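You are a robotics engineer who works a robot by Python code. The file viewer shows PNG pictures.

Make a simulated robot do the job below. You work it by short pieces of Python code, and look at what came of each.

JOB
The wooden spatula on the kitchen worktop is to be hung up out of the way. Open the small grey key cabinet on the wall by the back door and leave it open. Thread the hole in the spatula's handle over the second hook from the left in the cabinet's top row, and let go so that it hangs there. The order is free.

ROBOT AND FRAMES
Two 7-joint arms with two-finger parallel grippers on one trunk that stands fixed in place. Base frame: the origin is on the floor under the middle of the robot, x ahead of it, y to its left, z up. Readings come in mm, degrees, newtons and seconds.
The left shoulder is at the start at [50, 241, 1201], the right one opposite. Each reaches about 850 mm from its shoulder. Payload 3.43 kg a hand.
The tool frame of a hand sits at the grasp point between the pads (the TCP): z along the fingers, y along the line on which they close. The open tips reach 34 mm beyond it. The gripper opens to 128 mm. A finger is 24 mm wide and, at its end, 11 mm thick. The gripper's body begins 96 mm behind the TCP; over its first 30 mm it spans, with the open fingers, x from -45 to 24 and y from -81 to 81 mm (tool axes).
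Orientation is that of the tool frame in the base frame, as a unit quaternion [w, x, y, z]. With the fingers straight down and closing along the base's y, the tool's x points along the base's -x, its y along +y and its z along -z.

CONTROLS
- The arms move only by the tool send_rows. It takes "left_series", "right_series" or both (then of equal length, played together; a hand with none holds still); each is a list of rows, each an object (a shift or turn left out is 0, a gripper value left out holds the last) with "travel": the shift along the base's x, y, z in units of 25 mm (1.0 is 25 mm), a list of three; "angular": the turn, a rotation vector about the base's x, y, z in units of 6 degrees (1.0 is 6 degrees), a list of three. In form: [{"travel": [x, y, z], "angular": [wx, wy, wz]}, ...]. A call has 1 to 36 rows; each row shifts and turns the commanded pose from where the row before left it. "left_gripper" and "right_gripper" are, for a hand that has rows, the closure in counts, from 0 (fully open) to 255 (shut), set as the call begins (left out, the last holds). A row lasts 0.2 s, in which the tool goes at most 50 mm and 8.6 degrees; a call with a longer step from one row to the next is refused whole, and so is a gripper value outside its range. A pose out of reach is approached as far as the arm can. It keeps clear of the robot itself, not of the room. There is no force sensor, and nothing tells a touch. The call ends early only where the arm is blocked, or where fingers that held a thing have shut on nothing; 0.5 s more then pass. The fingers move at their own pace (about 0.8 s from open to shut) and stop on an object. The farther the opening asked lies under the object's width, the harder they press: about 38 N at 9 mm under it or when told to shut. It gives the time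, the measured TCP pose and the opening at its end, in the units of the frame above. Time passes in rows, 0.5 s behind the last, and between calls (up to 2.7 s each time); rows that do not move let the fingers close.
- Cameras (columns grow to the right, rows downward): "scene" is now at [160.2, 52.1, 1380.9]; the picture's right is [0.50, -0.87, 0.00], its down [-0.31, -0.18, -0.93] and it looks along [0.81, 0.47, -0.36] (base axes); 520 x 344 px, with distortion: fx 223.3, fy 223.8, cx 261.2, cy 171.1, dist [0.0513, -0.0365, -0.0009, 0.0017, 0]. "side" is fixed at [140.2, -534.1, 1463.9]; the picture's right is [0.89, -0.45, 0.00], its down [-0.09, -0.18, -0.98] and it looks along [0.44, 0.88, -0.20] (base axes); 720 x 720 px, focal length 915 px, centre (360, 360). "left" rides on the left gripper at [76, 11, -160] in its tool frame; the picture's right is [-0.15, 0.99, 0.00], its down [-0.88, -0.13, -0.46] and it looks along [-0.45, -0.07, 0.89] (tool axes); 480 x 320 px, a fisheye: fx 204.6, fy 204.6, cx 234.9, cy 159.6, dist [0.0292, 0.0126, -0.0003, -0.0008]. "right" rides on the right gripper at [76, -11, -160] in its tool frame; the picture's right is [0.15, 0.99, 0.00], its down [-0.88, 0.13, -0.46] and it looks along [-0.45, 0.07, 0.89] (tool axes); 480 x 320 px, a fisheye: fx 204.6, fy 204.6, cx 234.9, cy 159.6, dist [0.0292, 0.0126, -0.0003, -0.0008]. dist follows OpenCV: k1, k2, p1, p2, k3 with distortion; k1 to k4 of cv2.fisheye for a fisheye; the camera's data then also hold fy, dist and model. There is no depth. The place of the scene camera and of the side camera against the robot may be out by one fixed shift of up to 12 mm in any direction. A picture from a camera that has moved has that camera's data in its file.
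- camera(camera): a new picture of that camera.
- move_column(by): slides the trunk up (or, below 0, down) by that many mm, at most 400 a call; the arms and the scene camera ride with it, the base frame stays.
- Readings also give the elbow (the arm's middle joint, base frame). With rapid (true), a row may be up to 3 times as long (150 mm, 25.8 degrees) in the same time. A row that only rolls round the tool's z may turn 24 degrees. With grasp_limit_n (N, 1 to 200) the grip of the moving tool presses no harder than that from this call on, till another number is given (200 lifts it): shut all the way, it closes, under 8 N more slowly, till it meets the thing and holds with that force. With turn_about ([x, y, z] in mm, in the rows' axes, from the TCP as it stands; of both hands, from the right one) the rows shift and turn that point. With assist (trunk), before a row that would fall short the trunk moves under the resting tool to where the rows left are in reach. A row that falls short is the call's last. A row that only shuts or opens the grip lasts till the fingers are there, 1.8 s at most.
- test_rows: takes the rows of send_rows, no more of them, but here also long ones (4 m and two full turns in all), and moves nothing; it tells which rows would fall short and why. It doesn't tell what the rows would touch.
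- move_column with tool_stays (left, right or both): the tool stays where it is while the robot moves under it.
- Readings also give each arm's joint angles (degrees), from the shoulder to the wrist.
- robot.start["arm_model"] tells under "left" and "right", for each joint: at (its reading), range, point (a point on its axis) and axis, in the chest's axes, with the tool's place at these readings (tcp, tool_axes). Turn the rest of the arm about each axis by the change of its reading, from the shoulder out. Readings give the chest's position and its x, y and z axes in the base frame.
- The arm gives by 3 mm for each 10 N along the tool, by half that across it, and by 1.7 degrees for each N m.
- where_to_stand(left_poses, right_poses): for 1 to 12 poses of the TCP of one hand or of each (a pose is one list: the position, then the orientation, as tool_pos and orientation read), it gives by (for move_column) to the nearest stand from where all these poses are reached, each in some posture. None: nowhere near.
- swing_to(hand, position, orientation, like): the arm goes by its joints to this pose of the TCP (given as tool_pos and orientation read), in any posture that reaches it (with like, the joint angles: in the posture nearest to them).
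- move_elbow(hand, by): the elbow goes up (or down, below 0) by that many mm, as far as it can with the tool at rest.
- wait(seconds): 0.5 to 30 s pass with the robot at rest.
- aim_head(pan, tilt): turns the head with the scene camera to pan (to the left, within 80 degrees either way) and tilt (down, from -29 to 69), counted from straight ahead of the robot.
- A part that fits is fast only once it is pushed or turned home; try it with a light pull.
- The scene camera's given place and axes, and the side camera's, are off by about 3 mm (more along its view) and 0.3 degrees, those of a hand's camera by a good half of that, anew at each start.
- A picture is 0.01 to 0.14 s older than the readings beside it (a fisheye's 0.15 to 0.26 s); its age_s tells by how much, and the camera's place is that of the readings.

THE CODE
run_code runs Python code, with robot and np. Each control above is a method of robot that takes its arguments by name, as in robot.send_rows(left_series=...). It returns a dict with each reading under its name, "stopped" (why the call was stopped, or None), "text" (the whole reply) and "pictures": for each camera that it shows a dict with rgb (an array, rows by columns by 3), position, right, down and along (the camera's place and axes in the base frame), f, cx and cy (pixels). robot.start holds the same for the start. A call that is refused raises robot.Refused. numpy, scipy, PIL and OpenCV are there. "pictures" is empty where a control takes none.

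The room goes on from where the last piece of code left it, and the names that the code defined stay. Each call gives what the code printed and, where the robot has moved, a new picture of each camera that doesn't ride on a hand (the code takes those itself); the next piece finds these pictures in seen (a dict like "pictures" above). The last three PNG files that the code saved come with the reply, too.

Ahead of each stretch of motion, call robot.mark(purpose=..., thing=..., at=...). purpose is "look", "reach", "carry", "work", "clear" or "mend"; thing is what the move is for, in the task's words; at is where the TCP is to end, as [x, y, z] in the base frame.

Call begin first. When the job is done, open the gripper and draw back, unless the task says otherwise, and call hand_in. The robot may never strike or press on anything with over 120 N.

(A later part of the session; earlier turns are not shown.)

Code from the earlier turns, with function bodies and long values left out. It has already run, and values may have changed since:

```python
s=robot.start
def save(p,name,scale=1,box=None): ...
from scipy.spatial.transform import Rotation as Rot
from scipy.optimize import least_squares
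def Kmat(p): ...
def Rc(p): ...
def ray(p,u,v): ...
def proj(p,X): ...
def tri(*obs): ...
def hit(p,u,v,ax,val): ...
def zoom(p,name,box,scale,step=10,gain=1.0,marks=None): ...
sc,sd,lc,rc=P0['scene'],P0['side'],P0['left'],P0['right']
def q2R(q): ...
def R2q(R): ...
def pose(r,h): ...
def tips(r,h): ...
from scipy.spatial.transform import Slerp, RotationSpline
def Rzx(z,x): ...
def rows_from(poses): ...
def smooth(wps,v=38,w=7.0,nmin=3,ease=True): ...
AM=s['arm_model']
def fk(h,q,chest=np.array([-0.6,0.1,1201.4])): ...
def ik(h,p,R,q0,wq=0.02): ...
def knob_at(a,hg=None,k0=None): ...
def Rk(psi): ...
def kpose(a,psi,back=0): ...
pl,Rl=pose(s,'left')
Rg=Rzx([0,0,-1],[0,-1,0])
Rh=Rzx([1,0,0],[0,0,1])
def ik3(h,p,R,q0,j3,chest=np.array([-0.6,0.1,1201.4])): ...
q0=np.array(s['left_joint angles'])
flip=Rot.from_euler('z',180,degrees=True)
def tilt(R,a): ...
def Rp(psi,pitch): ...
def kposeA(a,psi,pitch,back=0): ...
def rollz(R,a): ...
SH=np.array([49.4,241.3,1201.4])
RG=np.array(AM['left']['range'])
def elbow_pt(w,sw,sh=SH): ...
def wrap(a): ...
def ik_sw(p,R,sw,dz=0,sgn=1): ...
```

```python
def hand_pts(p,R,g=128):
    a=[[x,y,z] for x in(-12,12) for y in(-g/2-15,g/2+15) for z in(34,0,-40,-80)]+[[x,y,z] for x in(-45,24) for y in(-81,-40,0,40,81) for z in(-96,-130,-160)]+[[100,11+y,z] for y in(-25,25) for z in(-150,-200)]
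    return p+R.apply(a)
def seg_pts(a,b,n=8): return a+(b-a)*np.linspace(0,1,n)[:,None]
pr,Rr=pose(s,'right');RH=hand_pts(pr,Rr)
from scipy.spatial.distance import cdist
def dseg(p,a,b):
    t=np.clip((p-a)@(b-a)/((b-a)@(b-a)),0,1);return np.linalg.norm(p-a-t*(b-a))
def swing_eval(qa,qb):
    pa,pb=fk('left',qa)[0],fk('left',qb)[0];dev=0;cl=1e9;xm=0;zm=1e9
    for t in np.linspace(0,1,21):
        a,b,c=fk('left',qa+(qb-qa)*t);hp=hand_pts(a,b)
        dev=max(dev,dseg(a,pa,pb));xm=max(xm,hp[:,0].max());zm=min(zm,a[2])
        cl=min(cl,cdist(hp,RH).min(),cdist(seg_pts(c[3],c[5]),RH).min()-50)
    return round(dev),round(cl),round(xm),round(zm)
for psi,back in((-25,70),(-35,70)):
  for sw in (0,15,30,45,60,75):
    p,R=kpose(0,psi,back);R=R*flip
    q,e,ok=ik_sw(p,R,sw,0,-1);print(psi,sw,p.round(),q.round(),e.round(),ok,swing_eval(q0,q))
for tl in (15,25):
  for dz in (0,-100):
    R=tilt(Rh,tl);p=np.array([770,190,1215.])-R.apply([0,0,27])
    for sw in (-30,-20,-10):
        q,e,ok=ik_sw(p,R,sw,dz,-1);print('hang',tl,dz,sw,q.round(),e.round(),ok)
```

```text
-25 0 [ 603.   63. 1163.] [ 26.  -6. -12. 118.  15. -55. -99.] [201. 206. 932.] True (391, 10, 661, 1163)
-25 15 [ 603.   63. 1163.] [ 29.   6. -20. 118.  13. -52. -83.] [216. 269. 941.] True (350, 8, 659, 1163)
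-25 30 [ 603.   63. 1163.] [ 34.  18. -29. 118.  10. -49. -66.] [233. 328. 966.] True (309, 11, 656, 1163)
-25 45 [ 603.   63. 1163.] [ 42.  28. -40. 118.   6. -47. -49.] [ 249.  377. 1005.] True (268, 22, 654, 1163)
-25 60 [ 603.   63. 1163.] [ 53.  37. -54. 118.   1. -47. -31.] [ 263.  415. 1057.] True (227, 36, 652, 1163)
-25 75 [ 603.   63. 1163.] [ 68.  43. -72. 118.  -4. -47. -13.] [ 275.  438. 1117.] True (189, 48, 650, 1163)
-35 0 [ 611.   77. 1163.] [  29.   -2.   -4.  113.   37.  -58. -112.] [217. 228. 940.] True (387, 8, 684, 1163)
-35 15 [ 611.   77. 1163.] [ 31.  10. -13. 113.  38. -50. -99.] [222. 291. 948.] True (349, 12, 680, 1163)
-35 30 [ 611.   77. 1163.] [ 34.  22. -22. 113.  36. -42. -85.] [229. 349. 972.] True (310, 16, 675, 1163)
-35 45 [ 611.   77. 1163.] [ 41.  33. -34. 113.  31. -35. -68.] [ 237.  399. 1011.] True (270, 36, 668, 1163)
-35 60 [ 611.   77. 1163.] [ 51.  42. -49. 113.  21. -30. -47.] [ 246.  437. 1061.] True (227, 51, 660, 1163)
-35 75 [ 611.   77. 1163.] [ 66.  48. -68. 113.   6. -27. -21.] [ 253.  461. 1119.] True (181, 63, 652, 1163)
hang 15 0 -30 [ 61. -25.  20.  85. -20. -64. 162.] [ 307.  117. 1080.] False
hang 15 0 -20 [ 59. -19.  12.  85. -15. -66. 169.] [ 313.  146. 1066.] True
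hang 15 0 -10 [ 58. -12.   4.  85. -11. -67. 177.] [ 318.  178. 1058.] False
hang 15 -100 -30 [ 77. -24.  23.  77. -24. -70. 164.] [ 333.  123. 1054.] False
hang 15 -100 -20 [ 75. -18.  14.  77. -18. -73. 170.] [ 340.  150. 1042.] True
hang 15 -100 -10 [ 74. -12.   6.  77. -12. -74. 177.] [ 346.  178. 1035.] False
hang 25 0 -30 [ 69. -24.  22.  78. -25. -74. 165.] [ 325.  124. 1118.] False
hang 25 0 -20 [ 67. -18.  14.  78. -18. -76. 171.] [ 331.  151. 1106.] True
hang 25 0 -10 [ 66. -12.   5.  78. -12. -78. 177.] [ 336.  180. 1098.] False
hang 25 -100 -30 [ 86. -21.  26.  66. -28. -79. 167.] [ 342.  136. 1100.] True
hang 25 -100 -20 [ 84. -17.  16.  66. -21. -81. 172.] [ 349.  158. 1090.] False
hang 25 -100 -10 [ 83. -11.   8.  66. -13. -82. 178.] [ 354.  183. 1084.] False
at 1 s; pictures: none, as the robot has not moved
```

```python
def hand_pts(p,R,g=128):
    a=[[x,y,z] for x in(-12,12) for y in(-g/2-15,g/2+15) for z in range(34,-97,-16)]+[[x,y,z] for x in(-45,-10,24) for y in range(-81,82,27) for z in(-96,-130,-160)]+[[x,11+y,z] for x in (60,100) for y in(-25,25) for z in(-150,-200)]
    return p+R.apply(a)
RH=hand_pts(pr,Rr)
for psi,back in((-35,70),(-35,120),(-45,100),(-45,150)):
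  for sw in (45,60,75,90):
    p,R=kpose(0,psi,back)
    q,e,ok=ik_sw(p,R,sw,0,-1);print(psi,back,sw,p.round(),q.round(),e.round(),ok,swing_eval(q0,q))
for a,psi in((0,-25),(20,-32),(40,-40),(60,-45),(80,-48),(95,-48),(110,-48)):
    for sw in (-10,15):
        p,R=kpose(a,psi);q,e,ok=ik_sw(p,R,sw,0,-1);print(a,sw,q.round(),e.round(),ok)
```

```text
-35 70 45 [ 611.   77. 1163.] [ 41.  33. -34. 113.  31. -35. 112.] [ 237.  399. 1011.] True (270, 4, 678, 1163)
-35 70 60 [ 611.   77. 1163.] [ 51.  42. -49. 113.  21. -30. 133.] [ 246.  437. 1061.] True (227, 43, 671, 1163)
-35 70 75 [ 611.   77. 1163.] [ 66.  48. -68. 113.   6. -27. 159.] [ 253.  461. 1119.] True (181, 61, 664, 1163)
-35 70 90 [ 611.   77. 1163.] [  85.   51.  -91.  113.  -11.  -27. -173.] [ 261.  468. 1181.] False (131, 79, 645, 1163)
-35 120 45 [ 570.  106. 1163.] [ 33.  38. -27. 122.  34. -38. 110.] [ 201.  423. 1000.] True (271, 9, 644, 1163)
-35 120 60 [ 570.  106. 1163.] [ 43.  48. -41. 122.  23. -31. 131.] [ 207.  464. 1053.] True (228, 28, 636, 1163)
-35 120 75 [ 570.  106. 1163.] [ 59.  56. -62. 122.   7. -27. 158.] [ 215.  490. 1115.] True (181, 52, 629, 1163)
-35 120 90 [ 570.  106. 1163.] [  83.   60.  -90.  122.  -12.  -28. -173.] [ 222.  499. 1181.] False (128, 81, 604, 1163)
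-45 100 45 [ 600.  111. 1163.] [ 38.  38. -26. 109.  69. -32.  79.] [ 217.  425. 1015.] True (274, 12, 695, 1163)
-45 100 60 [ 600.  111. 1163.] [ 47.  48. -41. 109.  69. -21.  89.] [ 218.  463. 1064.] True (240, 16, 685, 1163)
-45 100 75 [ 600.  111. 1163.] [ 62.  56. -62. 109.  56. -10. 111.] [ 222.  487. 1120.] True (204, 23, 669, 1163)
-45 100 90 [ 600.  111. 1163.] [  83.   59.  -89.  109.  -35.   -6. -149.] [ 227.  496. 1181.] True (79, 81, 632, 1163)
-45 150 45 [ 564.  146. 1163.] [ 29.  43. -16. 116.  75. -35.  75.] [ 178.  447. 1007.] True (269, 6, 674, 1163)
-45 150 60 [ 564.  146. 1163.] [ 36.  54. -30. 116.  77. -22.  82.] [ 176.  486. 1058.] True (235, 3, 665, 1163)
-45 150 75 [ 564.  146. 1163.] [ 52.  64. -52. 116.  72. -10.  95.] [ 177.  512. 1117.] True (204, 8, 650, 1163)
-45 150 90 [ 564.  146. 1163.] [  81.   68.  -87.  116.  -53.   -4. -132.] [ 182.  522. 1181.] True (53, 81, 597, 1163)
0 -10 [ 33. -16.  -6. 101.  14. -49.  70.] [229. 153. 963.] True
0 15 [ 38.   2. -22. 101.  12. -45.  97.] [254. 246. 967.] True
20 -10 [ 24. -12.  -3. 120.  27. -62.  66.] [190. 174. 933.] True
20 15 [ 27.   9. -16. 120.  26. -52.  89.] [208. 282. 937.] True
40 -10 [ 19.  -7.  10. 132.  48. -76.  61.] [171. 206. 917.] True
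40 15 [ 18.  15.  -1. 132.  51. -59.  77.] [160. 322. 923.] True
60 -10 [ 20.  -1.  28. 133.  69. -89.  59.] [171. 247. 915.] True
60 15 [ 11.  20.  19. 133.  77. -67.  66.] [121. 353. 921.] True
80 -10 [ 23.   9.  43. 124.  85. -99.  56.] [184. 301. 927.] True
80 15 [  9.  25.  35. 124.  97. -77.  56.] [109. 385. 932.] True
95 -10 [  27.   16.   49.  112.   90. -103.   52.] [192. 342. 944.] True
95 15 [ 11.  31.  40. 112. 104. -82.  50.] [114. 411. 949.] True
110 -10 [  31.   24.   50.   96.   91. -105.   45.] [205. 381. 971.] True
110 15 [ 16.  37.  40.  96. 107. -86.  42.] [132. 438. 975.] True
at 1 s; pictures: none, as the robot has not moved
```

```python
p,R=kpose(0,-35,70);q,e,ok=ik_sw(p,R,75,0,-1)
fl=lambda v:[round(float(a),3) for a in v]
robot.mark(purpose='reach',thing='knob of the key cabinet door',at=fl(p))
r=robot.swing_to(hand='left',position=fl(p),orientation=R2q(R),like=fl(q));print(r['text'])
cam=lambda n:robot.camera(camera=n)['pictures'][n]
l1=cam('left');zoom(l1,'a.png',(0,0,480,320),3,20,1.5)
r1=r
```

```text
t: 6.5
left_tool_pos: [610.3, 76.9, 1164.5]
left_orientation: [-0.327, 0.327, -0.627, 0.627]
left_finger_gap: 127.9
left_joint angles: [106.7, 47.1, -117.6, 113.1, 153.8, 32.5, 35.6]
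left_elbow: [268.1, 458.0, 1255.4]
right_tool_pos: [304.5, 5.2, 1388.7]
right_orientation: [0.0, 0.0, 1.0, 0.001]
right_finger_gap: 128.0
right_joint angles: [155.2, 1.7, -101.5, 58.1, -27.5, 115.4, -115.3]
right_elbow: [181.7, -230.5, 1481.8]
trunk travel left (down, up): [-372.0, 29.0]
chest position: [0.5, 1.4, 1199.6]
chest axes: [[1.0, 0.0, 0.0], [0.0, 1.0, 0.0], [0.0, 0.0, 1.0]]
head pan, tilt: [72.1, 23.9]
at 7 s; pictures: scene, side, a.png
```

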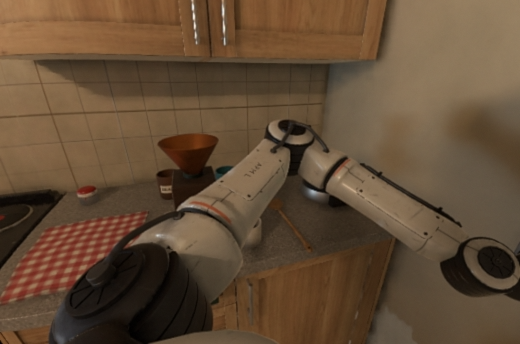

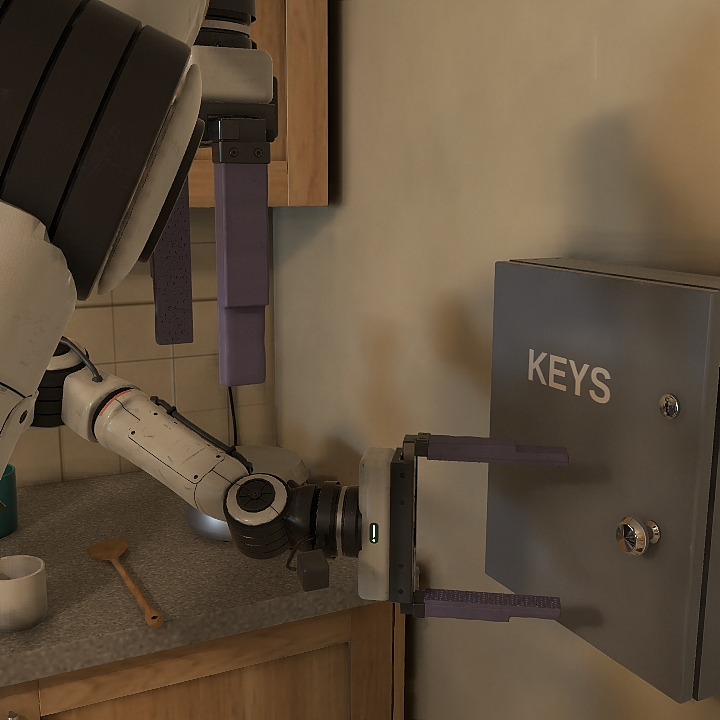

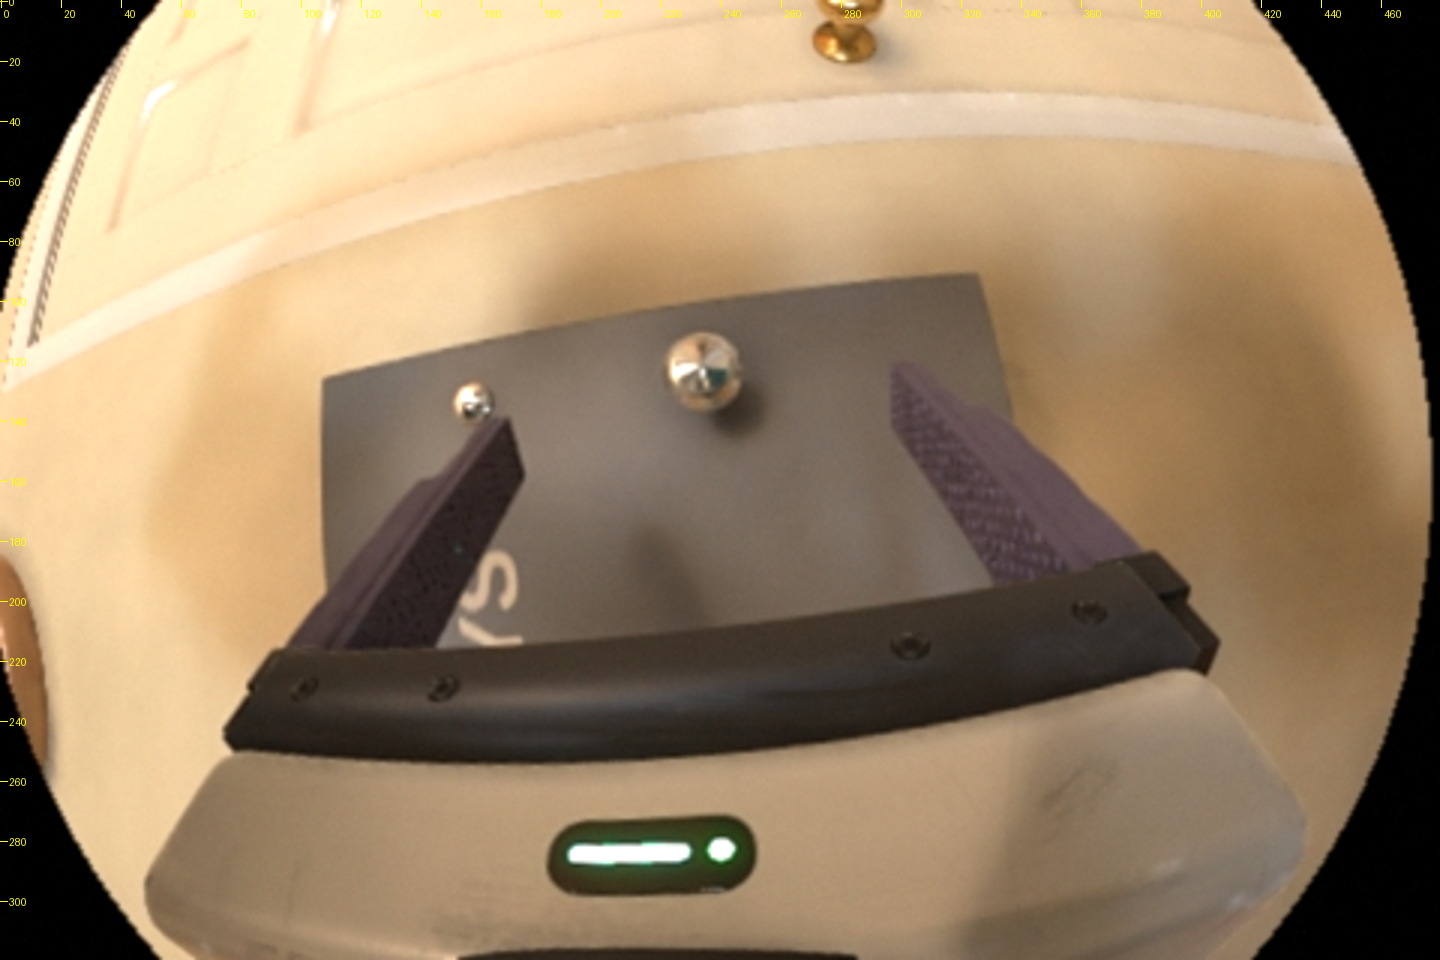

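```python
sc3=seen['scene'];sd1=seen['side']
print('hopper L,R',hit(sc3,158,144,1,640),hit(sc3,219,140,1,640))
zoom(l1,'a.png',(200,90,270,155),12,10,1.2)
print('knob face',tri((l1,234,123.2),(sd,623+2,536.5-2)),'TR',tri((l1,107,126),(sd,713,290)),'BR',tri((l1,325.3,90.5),(sd,682,701)),'lock',tri((l1,157.5,133.5),(sd,670,403.5)))
T=tips(r1,'left');zoom(sd1,'b.png',(520,430,680,640),5,10,1.5,proj(sd1,T))
qc=np.array(r1['left_joint angles']);pc,Rc_=pose(r1,'left');ch=np.array(r1['chest position'])
print(fk('left',qc,ch)[0],pc)
ptgt=np.array([640,72,1167.]);q=qc.copy();flipw=[(pc,Rc_)];off=pc-fk('left',qc)[0]
for t in np.linspace(0,1,9)[1:]:
    qq=q.copy();pt=pc+(ptgt-pc)*t
    def f(x):
        a,b,c=fk('left',x);return np.r_[a+off-pt,x[4]-150,x[5]-(32.5-47*t),100*b.apply([1,0,0])[2],.02*(x-qq)]
    q=least_squares(f,q).x;a,b,c=fk('left',q);z=b.apply([0,0,1]);flipw.append((pt,b))
    print(q.round(),'yaw',np.degrees(np.arctan2(z[1],z[0])).round(1),'pitch',np.degrees(-np.arcsin(z[2])).round(1),c[3].round(),hand_pts(pt,b)[:,0].max().round())
q=qc.copy()
for p,R in flipw[1:]: q,e=ik('left',p-off,R,q)
print('minnorm',q.round())
```

```text
hopper L,R [  30.2  640.  1223.3] [ 167.7  640.  1221. ]
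knob face (array([ 676. ,   26.5, 1163.6]), [0.8, 0.8]) TR (array([ 708.4,  -18.4, 1377.7]), [1.1, 1.1]) BR (array([ 708.9,  -19.3, 1022.1]), [0.6, 0.6]) lock (array([ 704.7,   13.9, 1278.9]), [0.6, 0.6])
[ 610.31101659   78.01518801 1162.30034906] [ 610.3   76.9 1164.5]
[ 106.   48. -116.  111.  150.   27.   39.] yaw -38.1 pitch 0.8 [ 264.  459. 1254.] 649.0
[ 107.   48. -116.  109.  150.   21.   39.] yaw -40.4 pitch 2.9 [ 263.  460. 1256.] 654.0
[ 107.   48. -115.  106.  150.   15.   40.] yaw -42.8 pitch 5.0 [ 263.  460. 1258.] 660.0
[ 107.   48. -114.  103.  150.    9.   40.] yaw -45.0 pitch 7.3 [ 263.  459. 1260.] 665.0
[ 108.   47. -113.  101.  150.    3.   41.] yaw -47.3 pitch 9.6 [ 265.  457. 1262.] 669.0
[ 108.   46. -112.   97.  150.   -3.   41.] yaw -49.5 pitch 12.1 [ 267.  453. 1265.] 674.0
[ 109.   45. -112.   94.  150.   -9.   41.] yaw -51.8 pitch 14.6 [ 271.  449. 1268.] 678.0
[ 109.   44. -111.   90.  150.  -14.   41.] yaw -54.0 pitch 17.2 [ 275.  443. 1271.] 683.0
minnorm [ 109.   44. -111.   90.  151.  -14.   40.]
at 7 s; pictures: a.png, b.png
```

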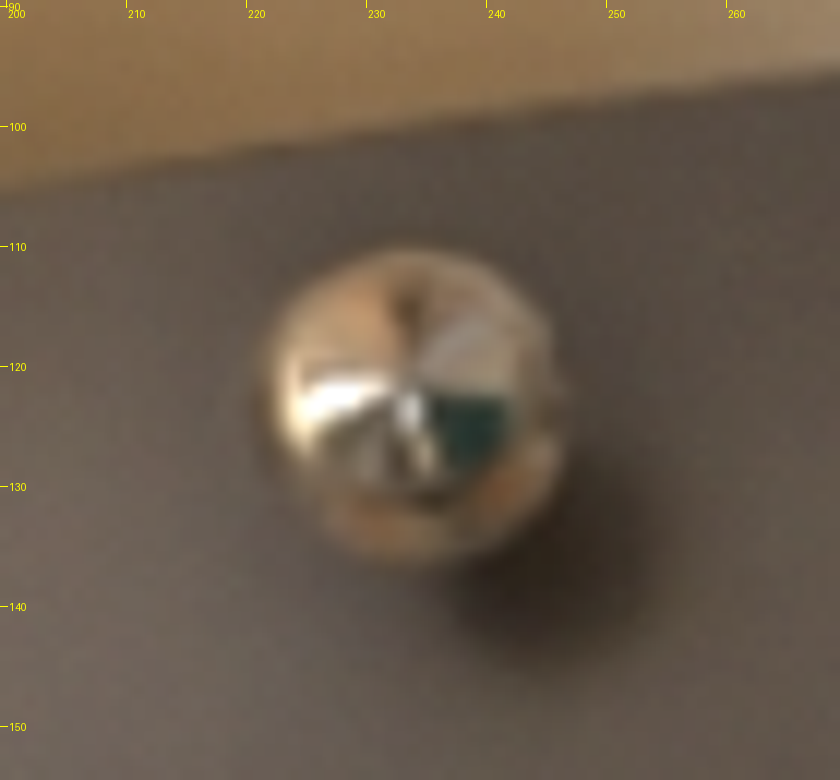

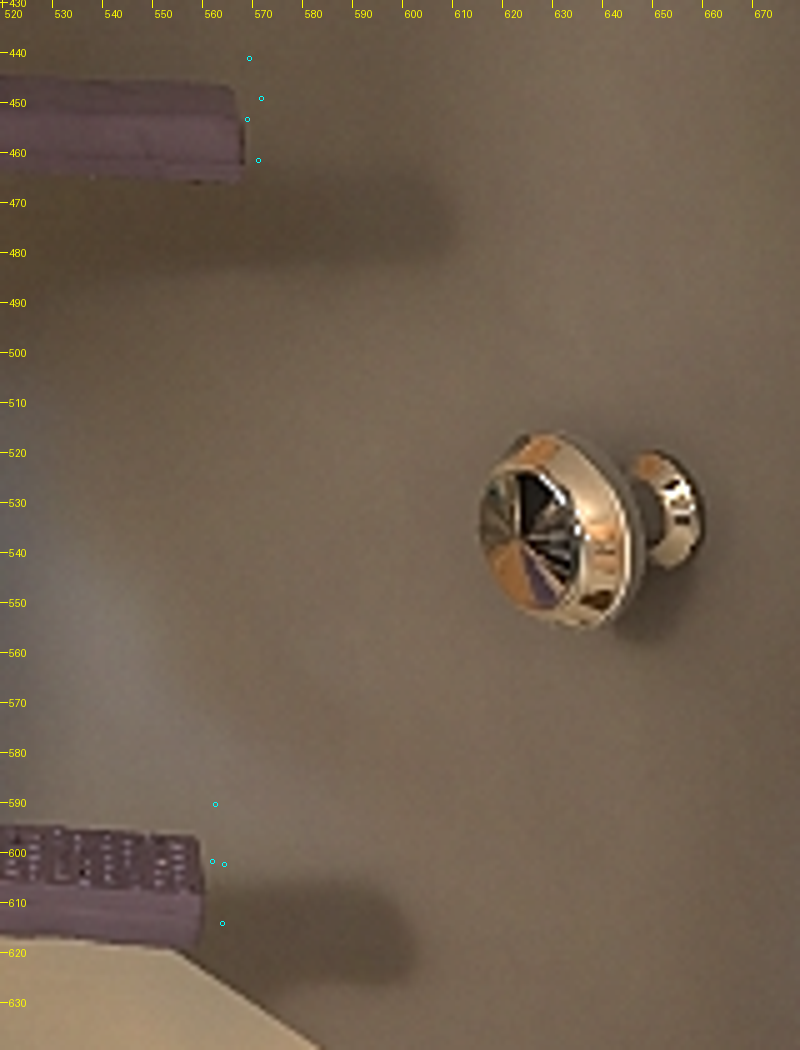

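```python
def brief(r):
    p,R=pose(r,'left');z=R.apply([0,0,1])
    print('stopped',r['stopped'],'t',r['t'],'pos',p,'q',r['left_orientation'],'z',z.round(3),'gap',r['left_finger_gap'],'j',r['left_joint angles'],'elb',r['left_elbow'],'chest',r['chest position'])
robot.mark(purpose='reach',thing='knob of the key cabinet door',at=fl(ptgt))
r=robot.send_rows(left_series=rows_from([flipw[i] for i in(0,1,3,5,7,8)]),left_gripper=120);brief(r)
cmd=flipw[-1]
```

```text
stopped None t 7.9 pos [ 641.6   72.6 1164.9] q [0.182, -0.249, 0.766, -0.564] z [ 0.56  -0.773 -0.298] gap 67.6 j [105.1, 44.7, -105.6, 89.8, 140.3, -16.6, 48.4] elb [278.7, 446.9, 1257.9] chest [0.6, 0.1, 1201.4]
at 8 s; pictures: scene, side
```

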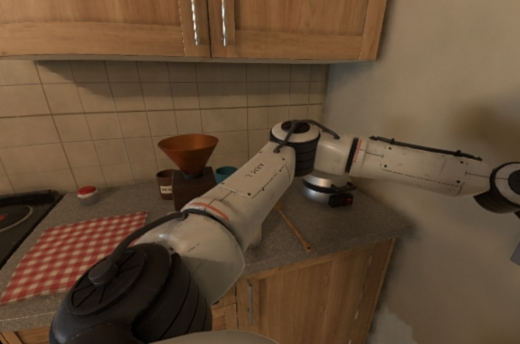

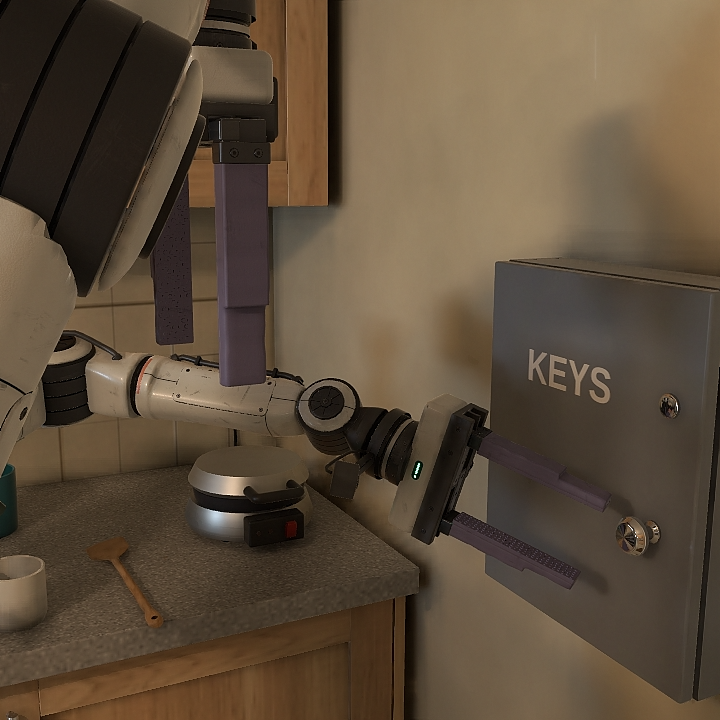

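```python
r=robot.move_elbow(hand='left',by=-225);brief(r)
robot.mark(purpose='look',thing='key cabinet door',at=fl(r['left_tool_pos']))
r=robot.aim_head(pan=42,tilt=24);r2=r
l2=cam('left');zoom(l2,'a.png',(100,40,380,240),5,20,1.3)
```

```text
stopped None t 10.5 pos [ 639.4   71.6 1164.4] q [0.181, -0.249, 0.766, -0.564] z [ 0.558 -0.774 -0.298] gap 67.6 j [52.6, 18.4, -17.4, 90.1, 67.9, -67.8, 67.1] elb [298.4, 335.3, 1035.4] chest [0.4, 0.4, 1201.2]
at 12 s; pictures: scene, side, a.png
```

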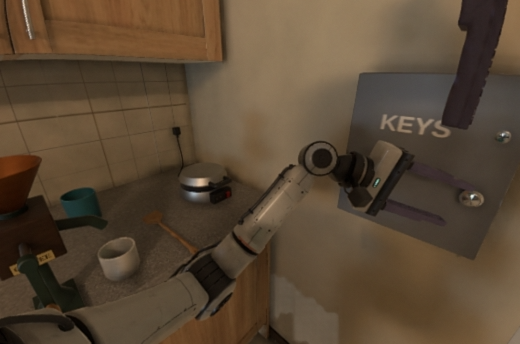

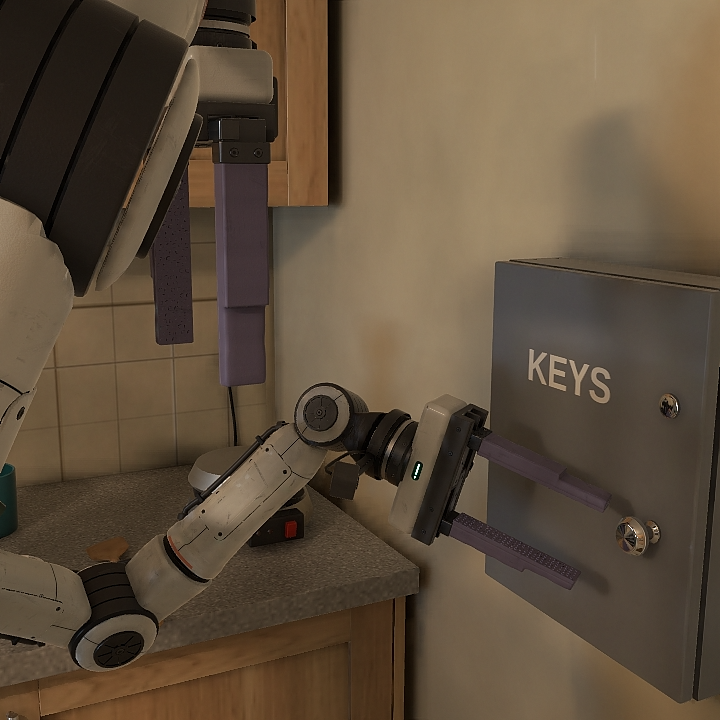

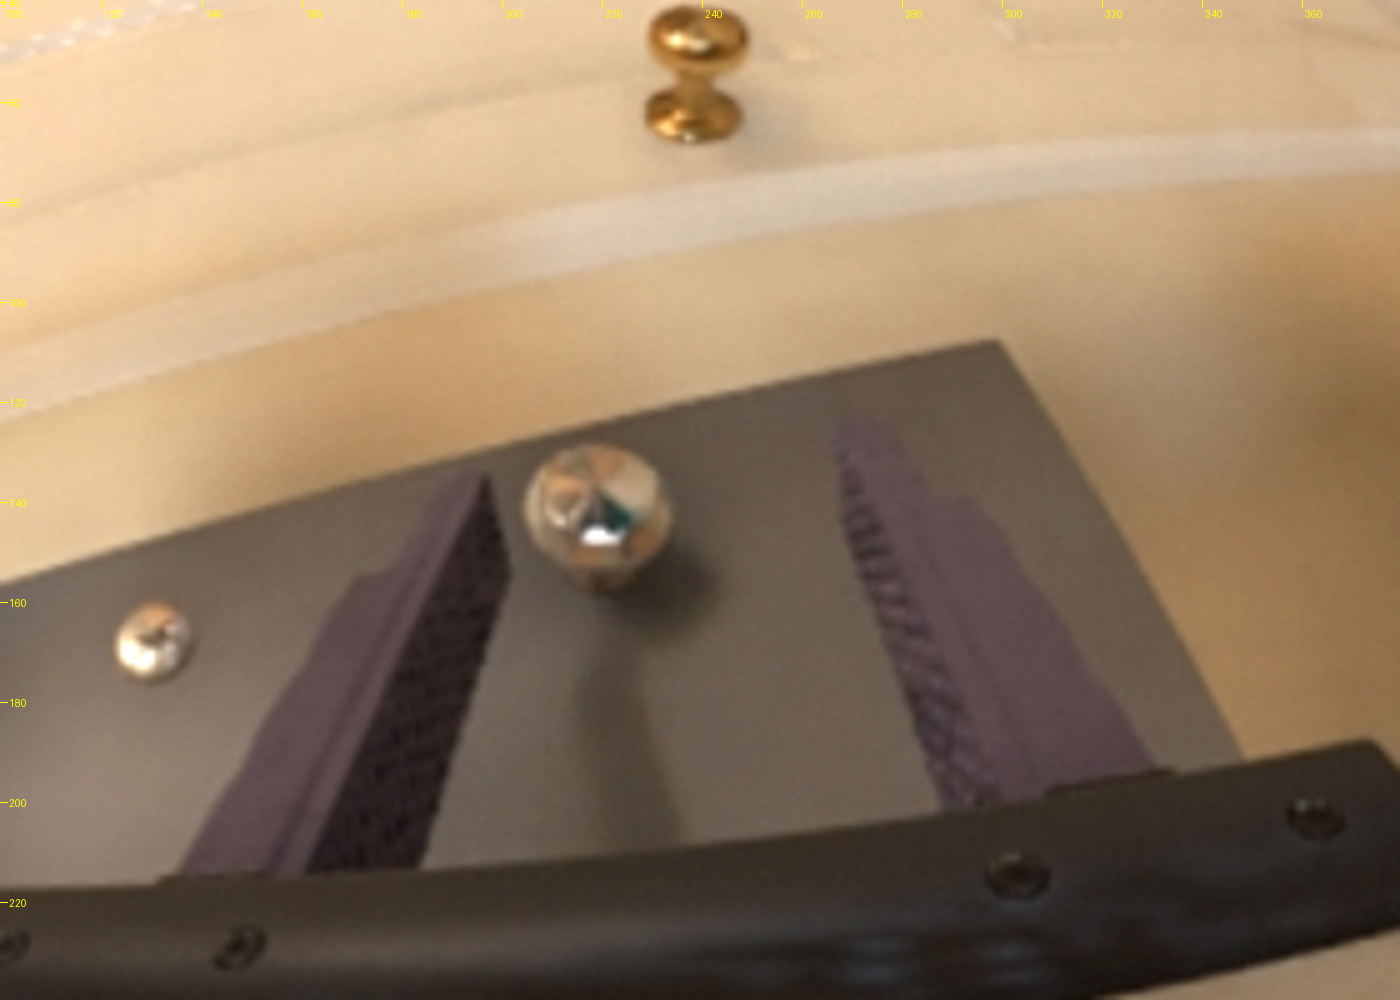

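```python
print('knob',tri((l1,233.8+2,123.2),(l2,219.3+2,141.3),(sd,634+3,535.5-4)))
knob0=np.array([687,25.5,1164.]);hinge=np.array([717,277,0.])
def kpose(a,psi,back=0):
    R=Rk(psi);return knob_at(a)-R.apply([0,0,21+back]),R
cur=pose(r2,'left')
door=[(15,-30),(30,-35),(45,-40),(60,-44),(75,-46),(90,-46),(108,-46)]
for tl in (15,20,25):
 for roll in (0,5):
  Rgt=tilt(Rg,tl);pg=np.array([385,625,909.])-Rgt.apply([0,0,27]);Rht=Rot.from_euler('x',roll,degrees=True)*tilt(Rh,tl);ph=np.array([770,190,1225.])-Rht.apply([0,0,27])
  Rm=Slerp([0,1],Rot.concatenate([Rgt,Rht]))
  chain=[cur,kpose(0,-22)]+[kpose(a,p) for a,p in door]+[kpose(108,-46,45),(pg+[0,-40,60],Rgt),(pg,Rgt),(pg+[-10,-40,50],Rgt),(np.array([340,380,980.]),Rgt),(np.array([450,200,1030.]),Rm(0.4)),(ph-[120,0,30],Rht),(ph,Rht)]
  print(tl,roll,robot.test_rows(left_series=rows_from(chain))['text'])
q=np.array(r2['left_joint angles'])
for a,b in zip(chain[:-1],chain[1:]):
    for p,R in smooth([a,b],ease=False)[1:]: q,e=ik('left',p,R,q)
    print(b[0].round(),q.round(),round(e,1),fk('left',q)[2][3].round(),fk('left',q)[2][5].round())
```

```text
knob (array([ 687.6,   24. , 1163.4]), [1.0, 0.2, 0.9])
15 0 left hand would fall short: row 14, 15, 16 (row 14: joint 6, 7 at its end (1 is at the shoulder); short by 13.0 mm and 3.0 degrees; another posture of the arm reaches the last pose; with assist the robot looks for a place from which the rows are in reach)
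15 5 left hand would fall short: row 14, 15 (row 14: joint 6, 7 at its end (1 is at the shoulder); short by 12.0 mm and 3.0 degrees; another posture of the arm reaches the last pose; with assist the robot looks for a place from which the rows are in reach)
20 0 left hand would fall short: row 14, 15, 16 (row 14: joint 6, 7 at its end (1 is at the shoulder); short by 49.0 mm and 11.0 degrees; another posture of the arm reaches the last pose; with assist the robot looks for a place from which the rows are in reach)
20 5 left hand would fall short: row 14, 15 (row 14: joint 6, 7 at its end (1 is at the shoulder); short by 49.0 mm and 11.0 degrees; another posture of the arm reaches the last pose; with assist the robot looks for a place from which the rows are in reach)
25 0 left hand would fall short: row 14, 15, 16 (row 14: joint 2, 7 at its end (1 is at the shoulder); short by 80.0 mm and 18.0 degrees; another posture of the arm reaches the last pose; with assist the robot looks for a place from which the rows are in reach)
25 5 left hand would fall short: row 14, 15, 16 (row 14: joint 2, 7 at its end (1 is at the shoulder); short by 84.0 mm and 19.0 degrees; another posture of the arm reaches the last pose; with assist the robot looks for a place from which the rows are in reach)
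[ 668.   33. 1164.] [ 36.  -4. -18. 101.   6. -46.  93.] 0.0 [245. 213. 962.] [ 449.  122. 1164.]
[ 605.   52. 1164.] [ 30.   6. -18. 115.  22. -51.  90.] 0.0 [221. 267. 943.] [ 400.  170. 1164.]
[ 548.   86. 1164.] [ 24.  16. -13. 127.  35. -53.  89.] 0.0 [187. 320. 935.] [ 355.  222. 1164.]
[ 502.  134. 1164.] [ 16.  27.  -2. 133.  55. -51.  84.] 0.0 [144. 382. 941.] [ 321.  286. 1164.]
[ 469.  192. 1164.] [  6.  34.  13. 134.  79. -51.  71.] 0.0 [ 97. 420. 952.] [ 299.  356. 1164.]
[ 452.  256. 1164.] [  1.  35.  28. 128.  97. -59.  58.] 0.0 [ 73. 427. 954.] [ 288.  426. 1164.]
[ 451.  322. 1164.] [  2.  37.  36. 118. 107. -67.  50.] 0.0 [ 72. 437. 961.] [ 287.  492. 1164.]
[ 472.  398. 1164.] [  8.  42.  38. 101. 113. -75.  42.] 0.0 [ 94. 459. 984.] [ 309.  568. 1164.]
[ 441.  431. 1164.] [  4.  43.  45.  99. 116. -81.  40.] 0.0 [ 79. 463. 985.] [ 277.  601. 1164.]
[385. 574. 993.] [-35.  98.  30. 104.  72. -92. 109.] 0.0 [  95.  547. 1237.] [ 385.  474. 1207.]
[385. 614. 933.] [-42.  98.  27.  97.  69. -80. 106.] 0.0 [  97.  547. 1228.] [ 385.  514. 1147.]
[375. 574. 983.] [-34.  95.  30. 106.  69. -93. 109.] 0.0 [  85.  549. 1223.] [ 375.  474. 1197.]
[340. 380. 980.] [-46. 118.  38. 130.  85. -90. 150.] 0.0 [ 175.  508. 1300.] [ 340.  280. 1194.]
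[ 450.  200. 1030.] [-31. 147.  28. 118. 115. -44. 172.] 42.2 [ 201.  402. 1420.] [ 391.  227. 1266.]
[ 626.  189. 1206.] [-26. 147.  14. 112. 164.  19. 158.] 91.7 [ 181.  406. 1429.] [ 412.  297. 1270.]
[ 746.  189. 1236.] [-45. 147.  31.  83. 164.   6. 151.] 100.4 [ 251.  402. 1375.] [ 520.  304. 1284.]
at 12 s; pictures: scene, side
```

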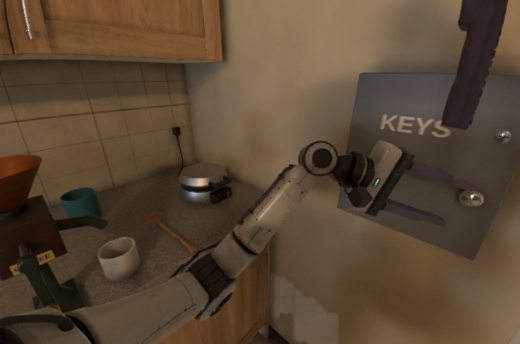

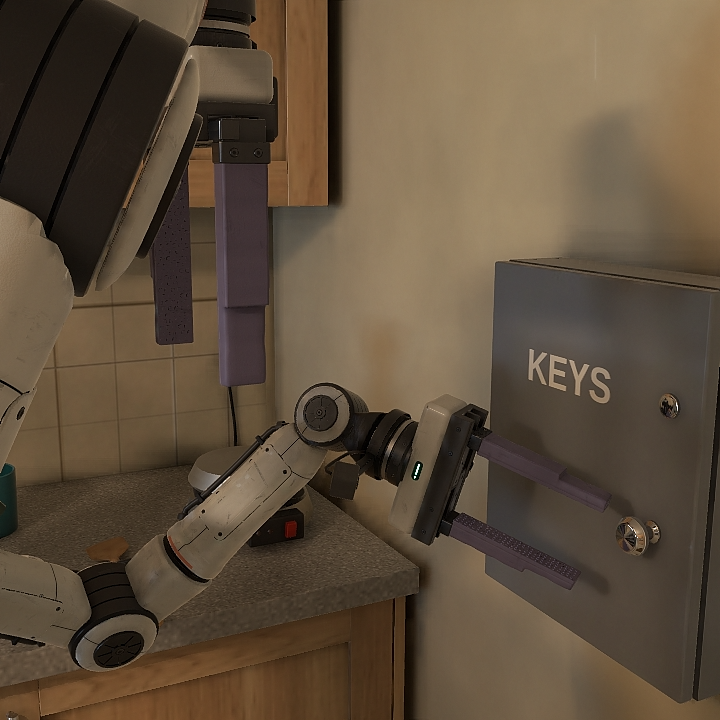

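```python
knob0=np.array([687.5,24.5,1164.])
log=[]
def go(wps,purpose,thing,v=38,w=7,start=None,nmin=3,**kw):
    global last
    st=pose(last,'left') if start is None else start
    ps=smooth([st]+wps,v,w,nmin);rw=rows_from(ps);assert len(rw)<=36,len(rw)
    robot.mark(purpose=purpose,thing=thing,at=fl(wps[-1][0]))
    b=last;last=robot.send_rows(left_series=rw,**kw);log.append((b,ps,last));print(len(rw),'rows');brief(last);return last
last=r2
a,b=pose(last,'left'),kpose(0,-24)
mid=((a[0]+b[0])/2+[-2,0,3],Slerp([0,1],Rot.concatenate([a[1],b[1]]))(0.62))
go([mid,b],'reach','knob of the key cabinet door',v=14,w=6)
l3=cam('left');zoom(l3,'a.png',(140,70,340,220),6,20,1.3)
sd3=cam('side');zoom(sd3,'b.png',(560,470,700,600),7,10,1.5)
```

```text
7 rows
stopped None t 13.7 pos [ 669.    33.6 1165.4] q [-0.384, 0.386, -0.593, 0.593] z [ 0.913 -0.407 -0.002] gap 67.6 j [37.0, -0.8, -19.7, 100.8, 10.4, -45.3, 93.8] elb [253.9, 231.7, 965.2] chest [0.5, 0.2, 1201.2]
at 14 s; pictures: scene, side, a.png, b.png
```

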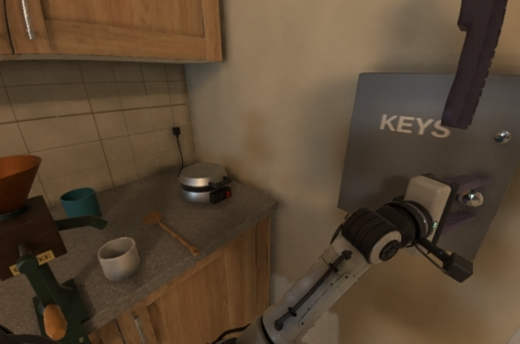

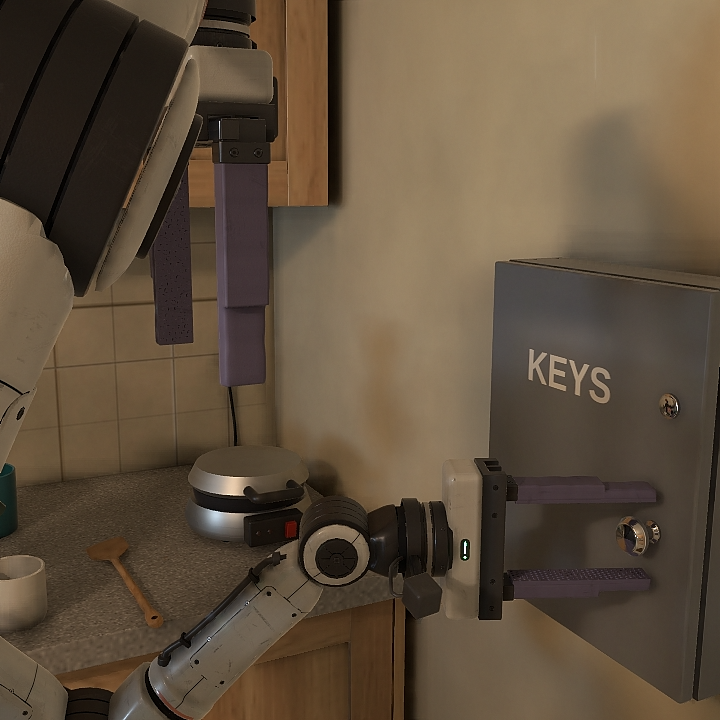

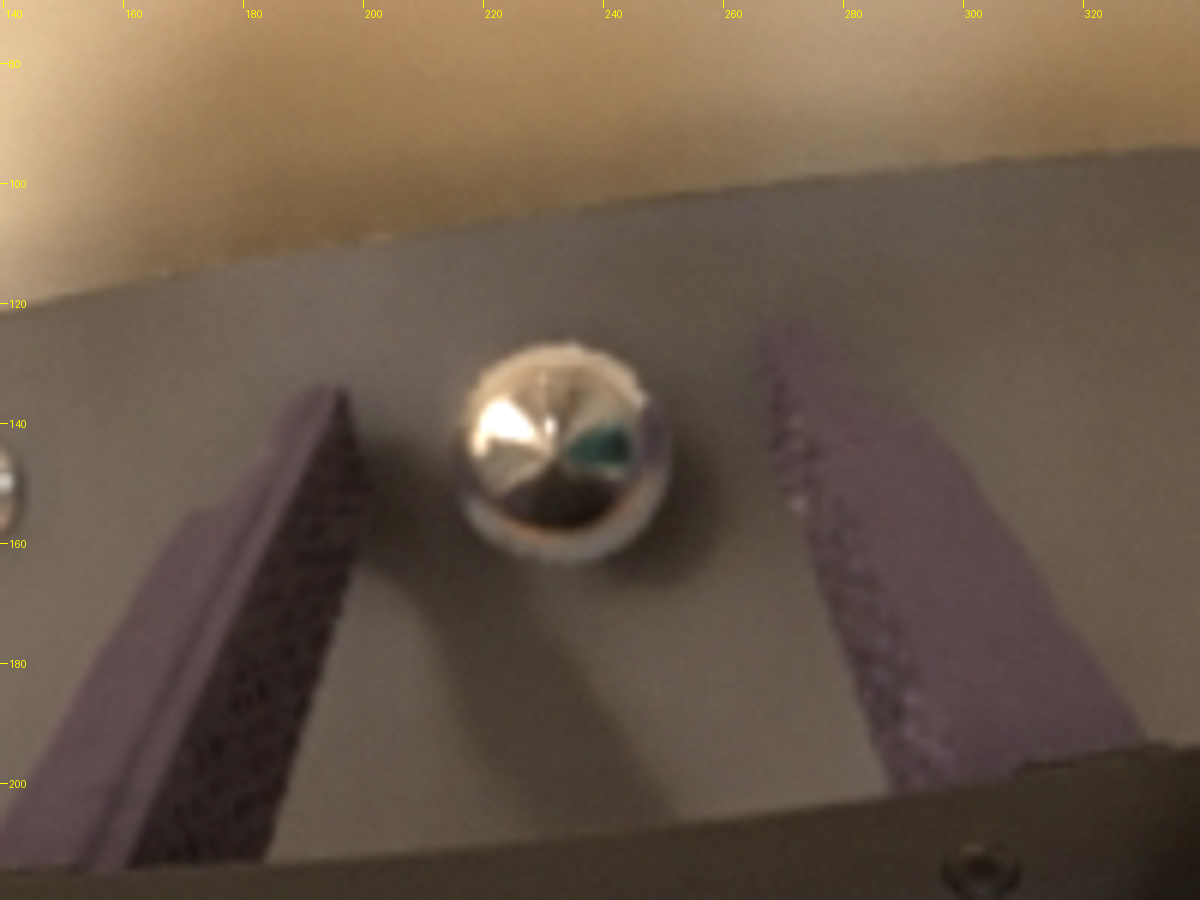

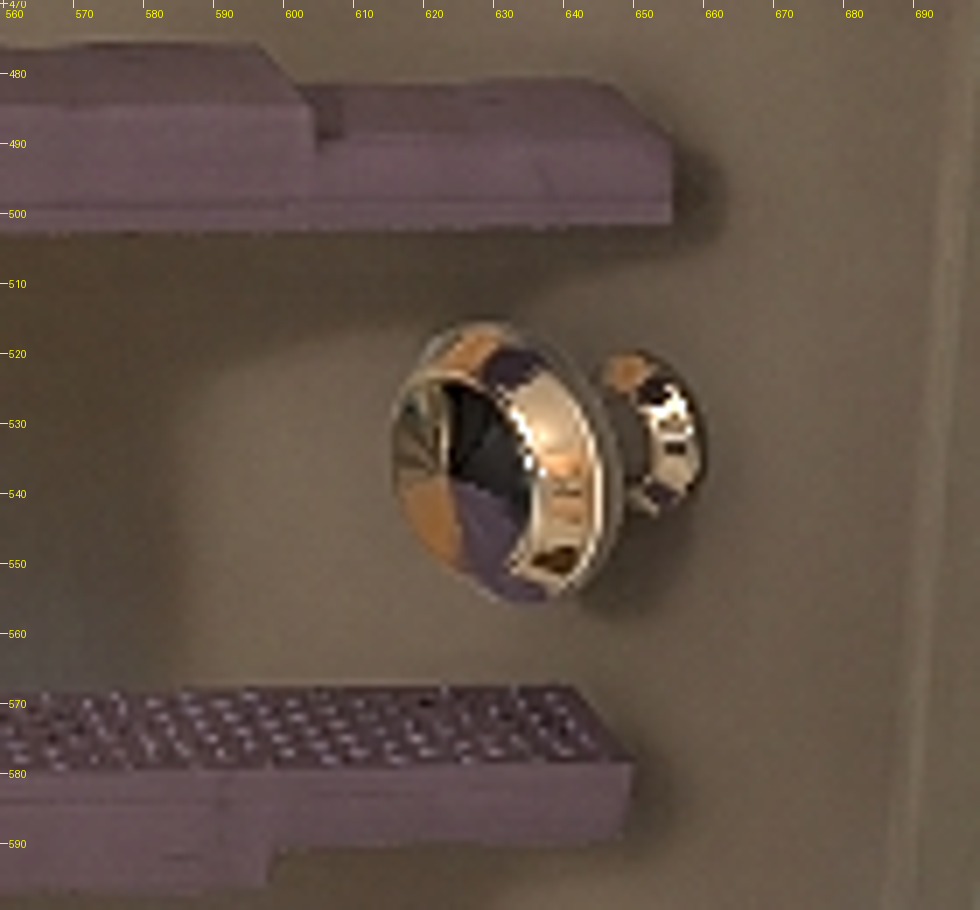

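```python
sc4=seen['scene']
robot.mark(purpose='reach',thing='knob of the key cabinet door',at=fl(last['left_tool_pos']))
last=robot.send_rows(left_series=[{'travel':[0,0,0]}],left_gripper=255,grasp_limit_n=30);brief(last)
def arc(al,psis,thing='key cabinet door'):
    global last
    ps=[kpose(a,p) for a,p in zip(al,psis)]
    robot.mark(purpose='work',thing=thing,at=fl(ps[-1][0]))
    b=last;last=robot.send_rows(left_series=rows_from(ps));log.append((b,ps,last));brief(last);print('aim',ps[-1][0].round(1))
if 25<last['left_finger_gap']<40:
    al=np.array([0,.6,1.8,3.8,6.5,10,14,18.5,23,27.5,31.5,34,35]);arc(al,-24-al*10/35)
l4=cam('left');zoom(l4,'a.png',(60,40,420,260),4,20,1.3)
```

```text
stopped None t 15.4 pos [ 669.1   33.8 1165.2] q [-0.385, 0.386, -0.593, 0.593] z [ 0.914 -0.406 -0.001] gap 33.0 j [37.0, -0.8, -19.7, 100.8, 10.4, -45.3, 93.8] elb [253.9, 231.7, 965.2] chest [0.5, 0.2, 1201.2]
stopped None t 18.2 pos [ 530.1   97.7 1164.3] q [-0.327, 0.328, -0.627, 0.627] z [ 0.821 -0.571 -0.001] gap 33.4 j [21.2, 18.6, -11.6, 131.3, 35.7, -53.6, 91.3] elb [174.9, 336.2, 931.1] chest [0.4, 0.8, 1200.8]
aim [ 530.6   98.8 1164. ]
at 18 s; pictures: scene, side, a.png
```

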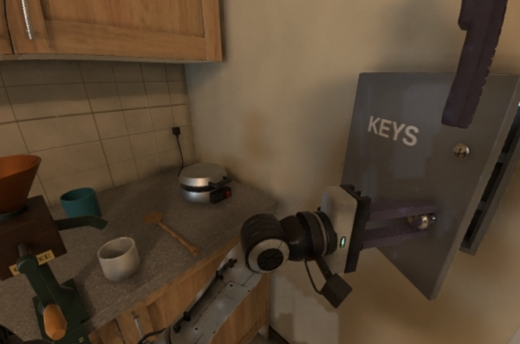

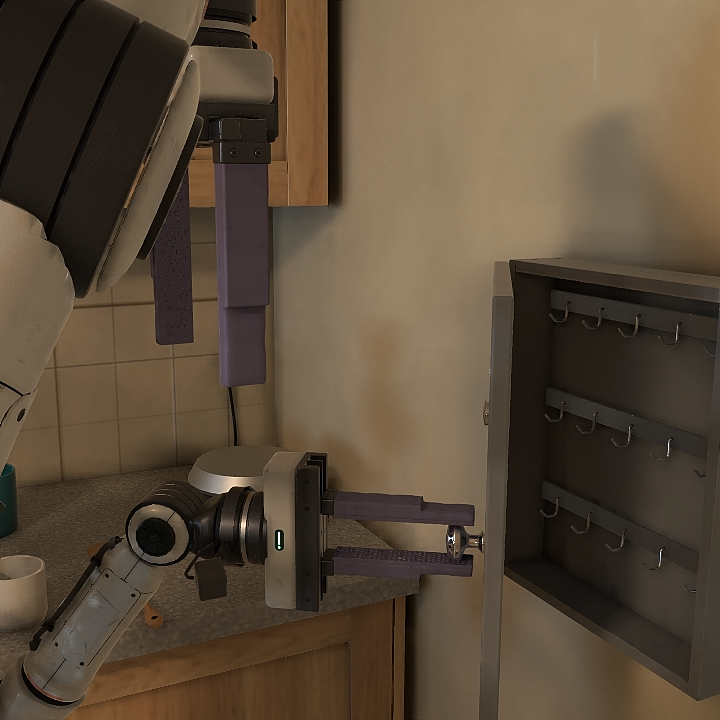

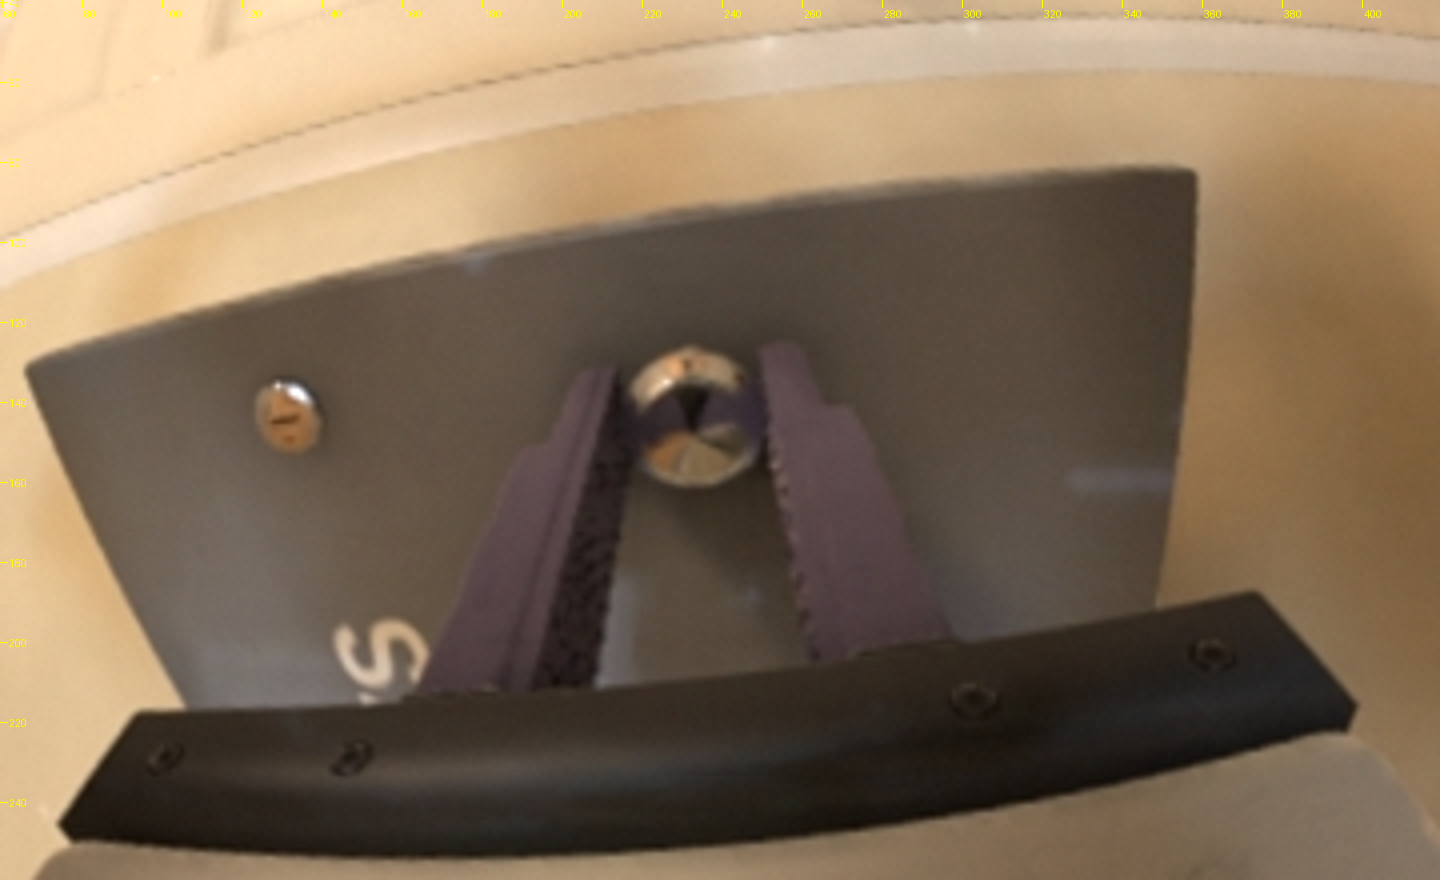

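```python
def avg(n,k=8):
    ps=[cam(n) for _ in range(k)];p=dict(ps[0]);p['rgb']=np.mean([np.asarray(a['rgb'],float) for a in ps],0);return p
sd4=avg('side',8)
zoom(sd4,'a.png',(535,285,665,355),12,10,2.6)
both=dict(sd4);both['rgb']=np.vstack([np.asarray(sd3['rgb'])[250:280],sd4['rgb'][250:305]])
zoom(both,'b.png',(480,0,570,85),12,10,1.8)
zoom(sd4,'c.png',(420,490,520,590),9,10,1.6)
for uv in[(549,315),(583,322),(618,329),(659,337),(566,302),(599,309),(636,316),(678,324)]: print(uv,hit(sd4,uv[0]+3,uv[1]-3,0,765),hit(sd4,uv[0]+3,uv[1]-3,0,790))
```

```text
(549, 315) [ 765.   248.6 1320.9] [ 790.   279.9 1315.2]
(583, 322) [ 765.   193.3 1320.9] [ 790.   222.4 1315.1]
(618, 329) [ 765.   141.8 1321. ] [ 790.   168.9 1315.3]
(659, 337) [ 765.    87.5 1321.4] [ 790.   112.4 1315.7]
(566, 302) [ 765.   221.5 1338.2] [ 790.   251.7 1333.2]
(599, 309) [ 765.   170.4 1337.2] [ 790.   198.6 1332.1]
(636, 316) [ 765.   118.6 1336.9] [ 790.   144.7 1331.8]
(678, 324) [ 765.    65.6 1336.6] [ 790.    89.6 1331.5]
at 18 s; pictures: a.png, b.png, c.png
```

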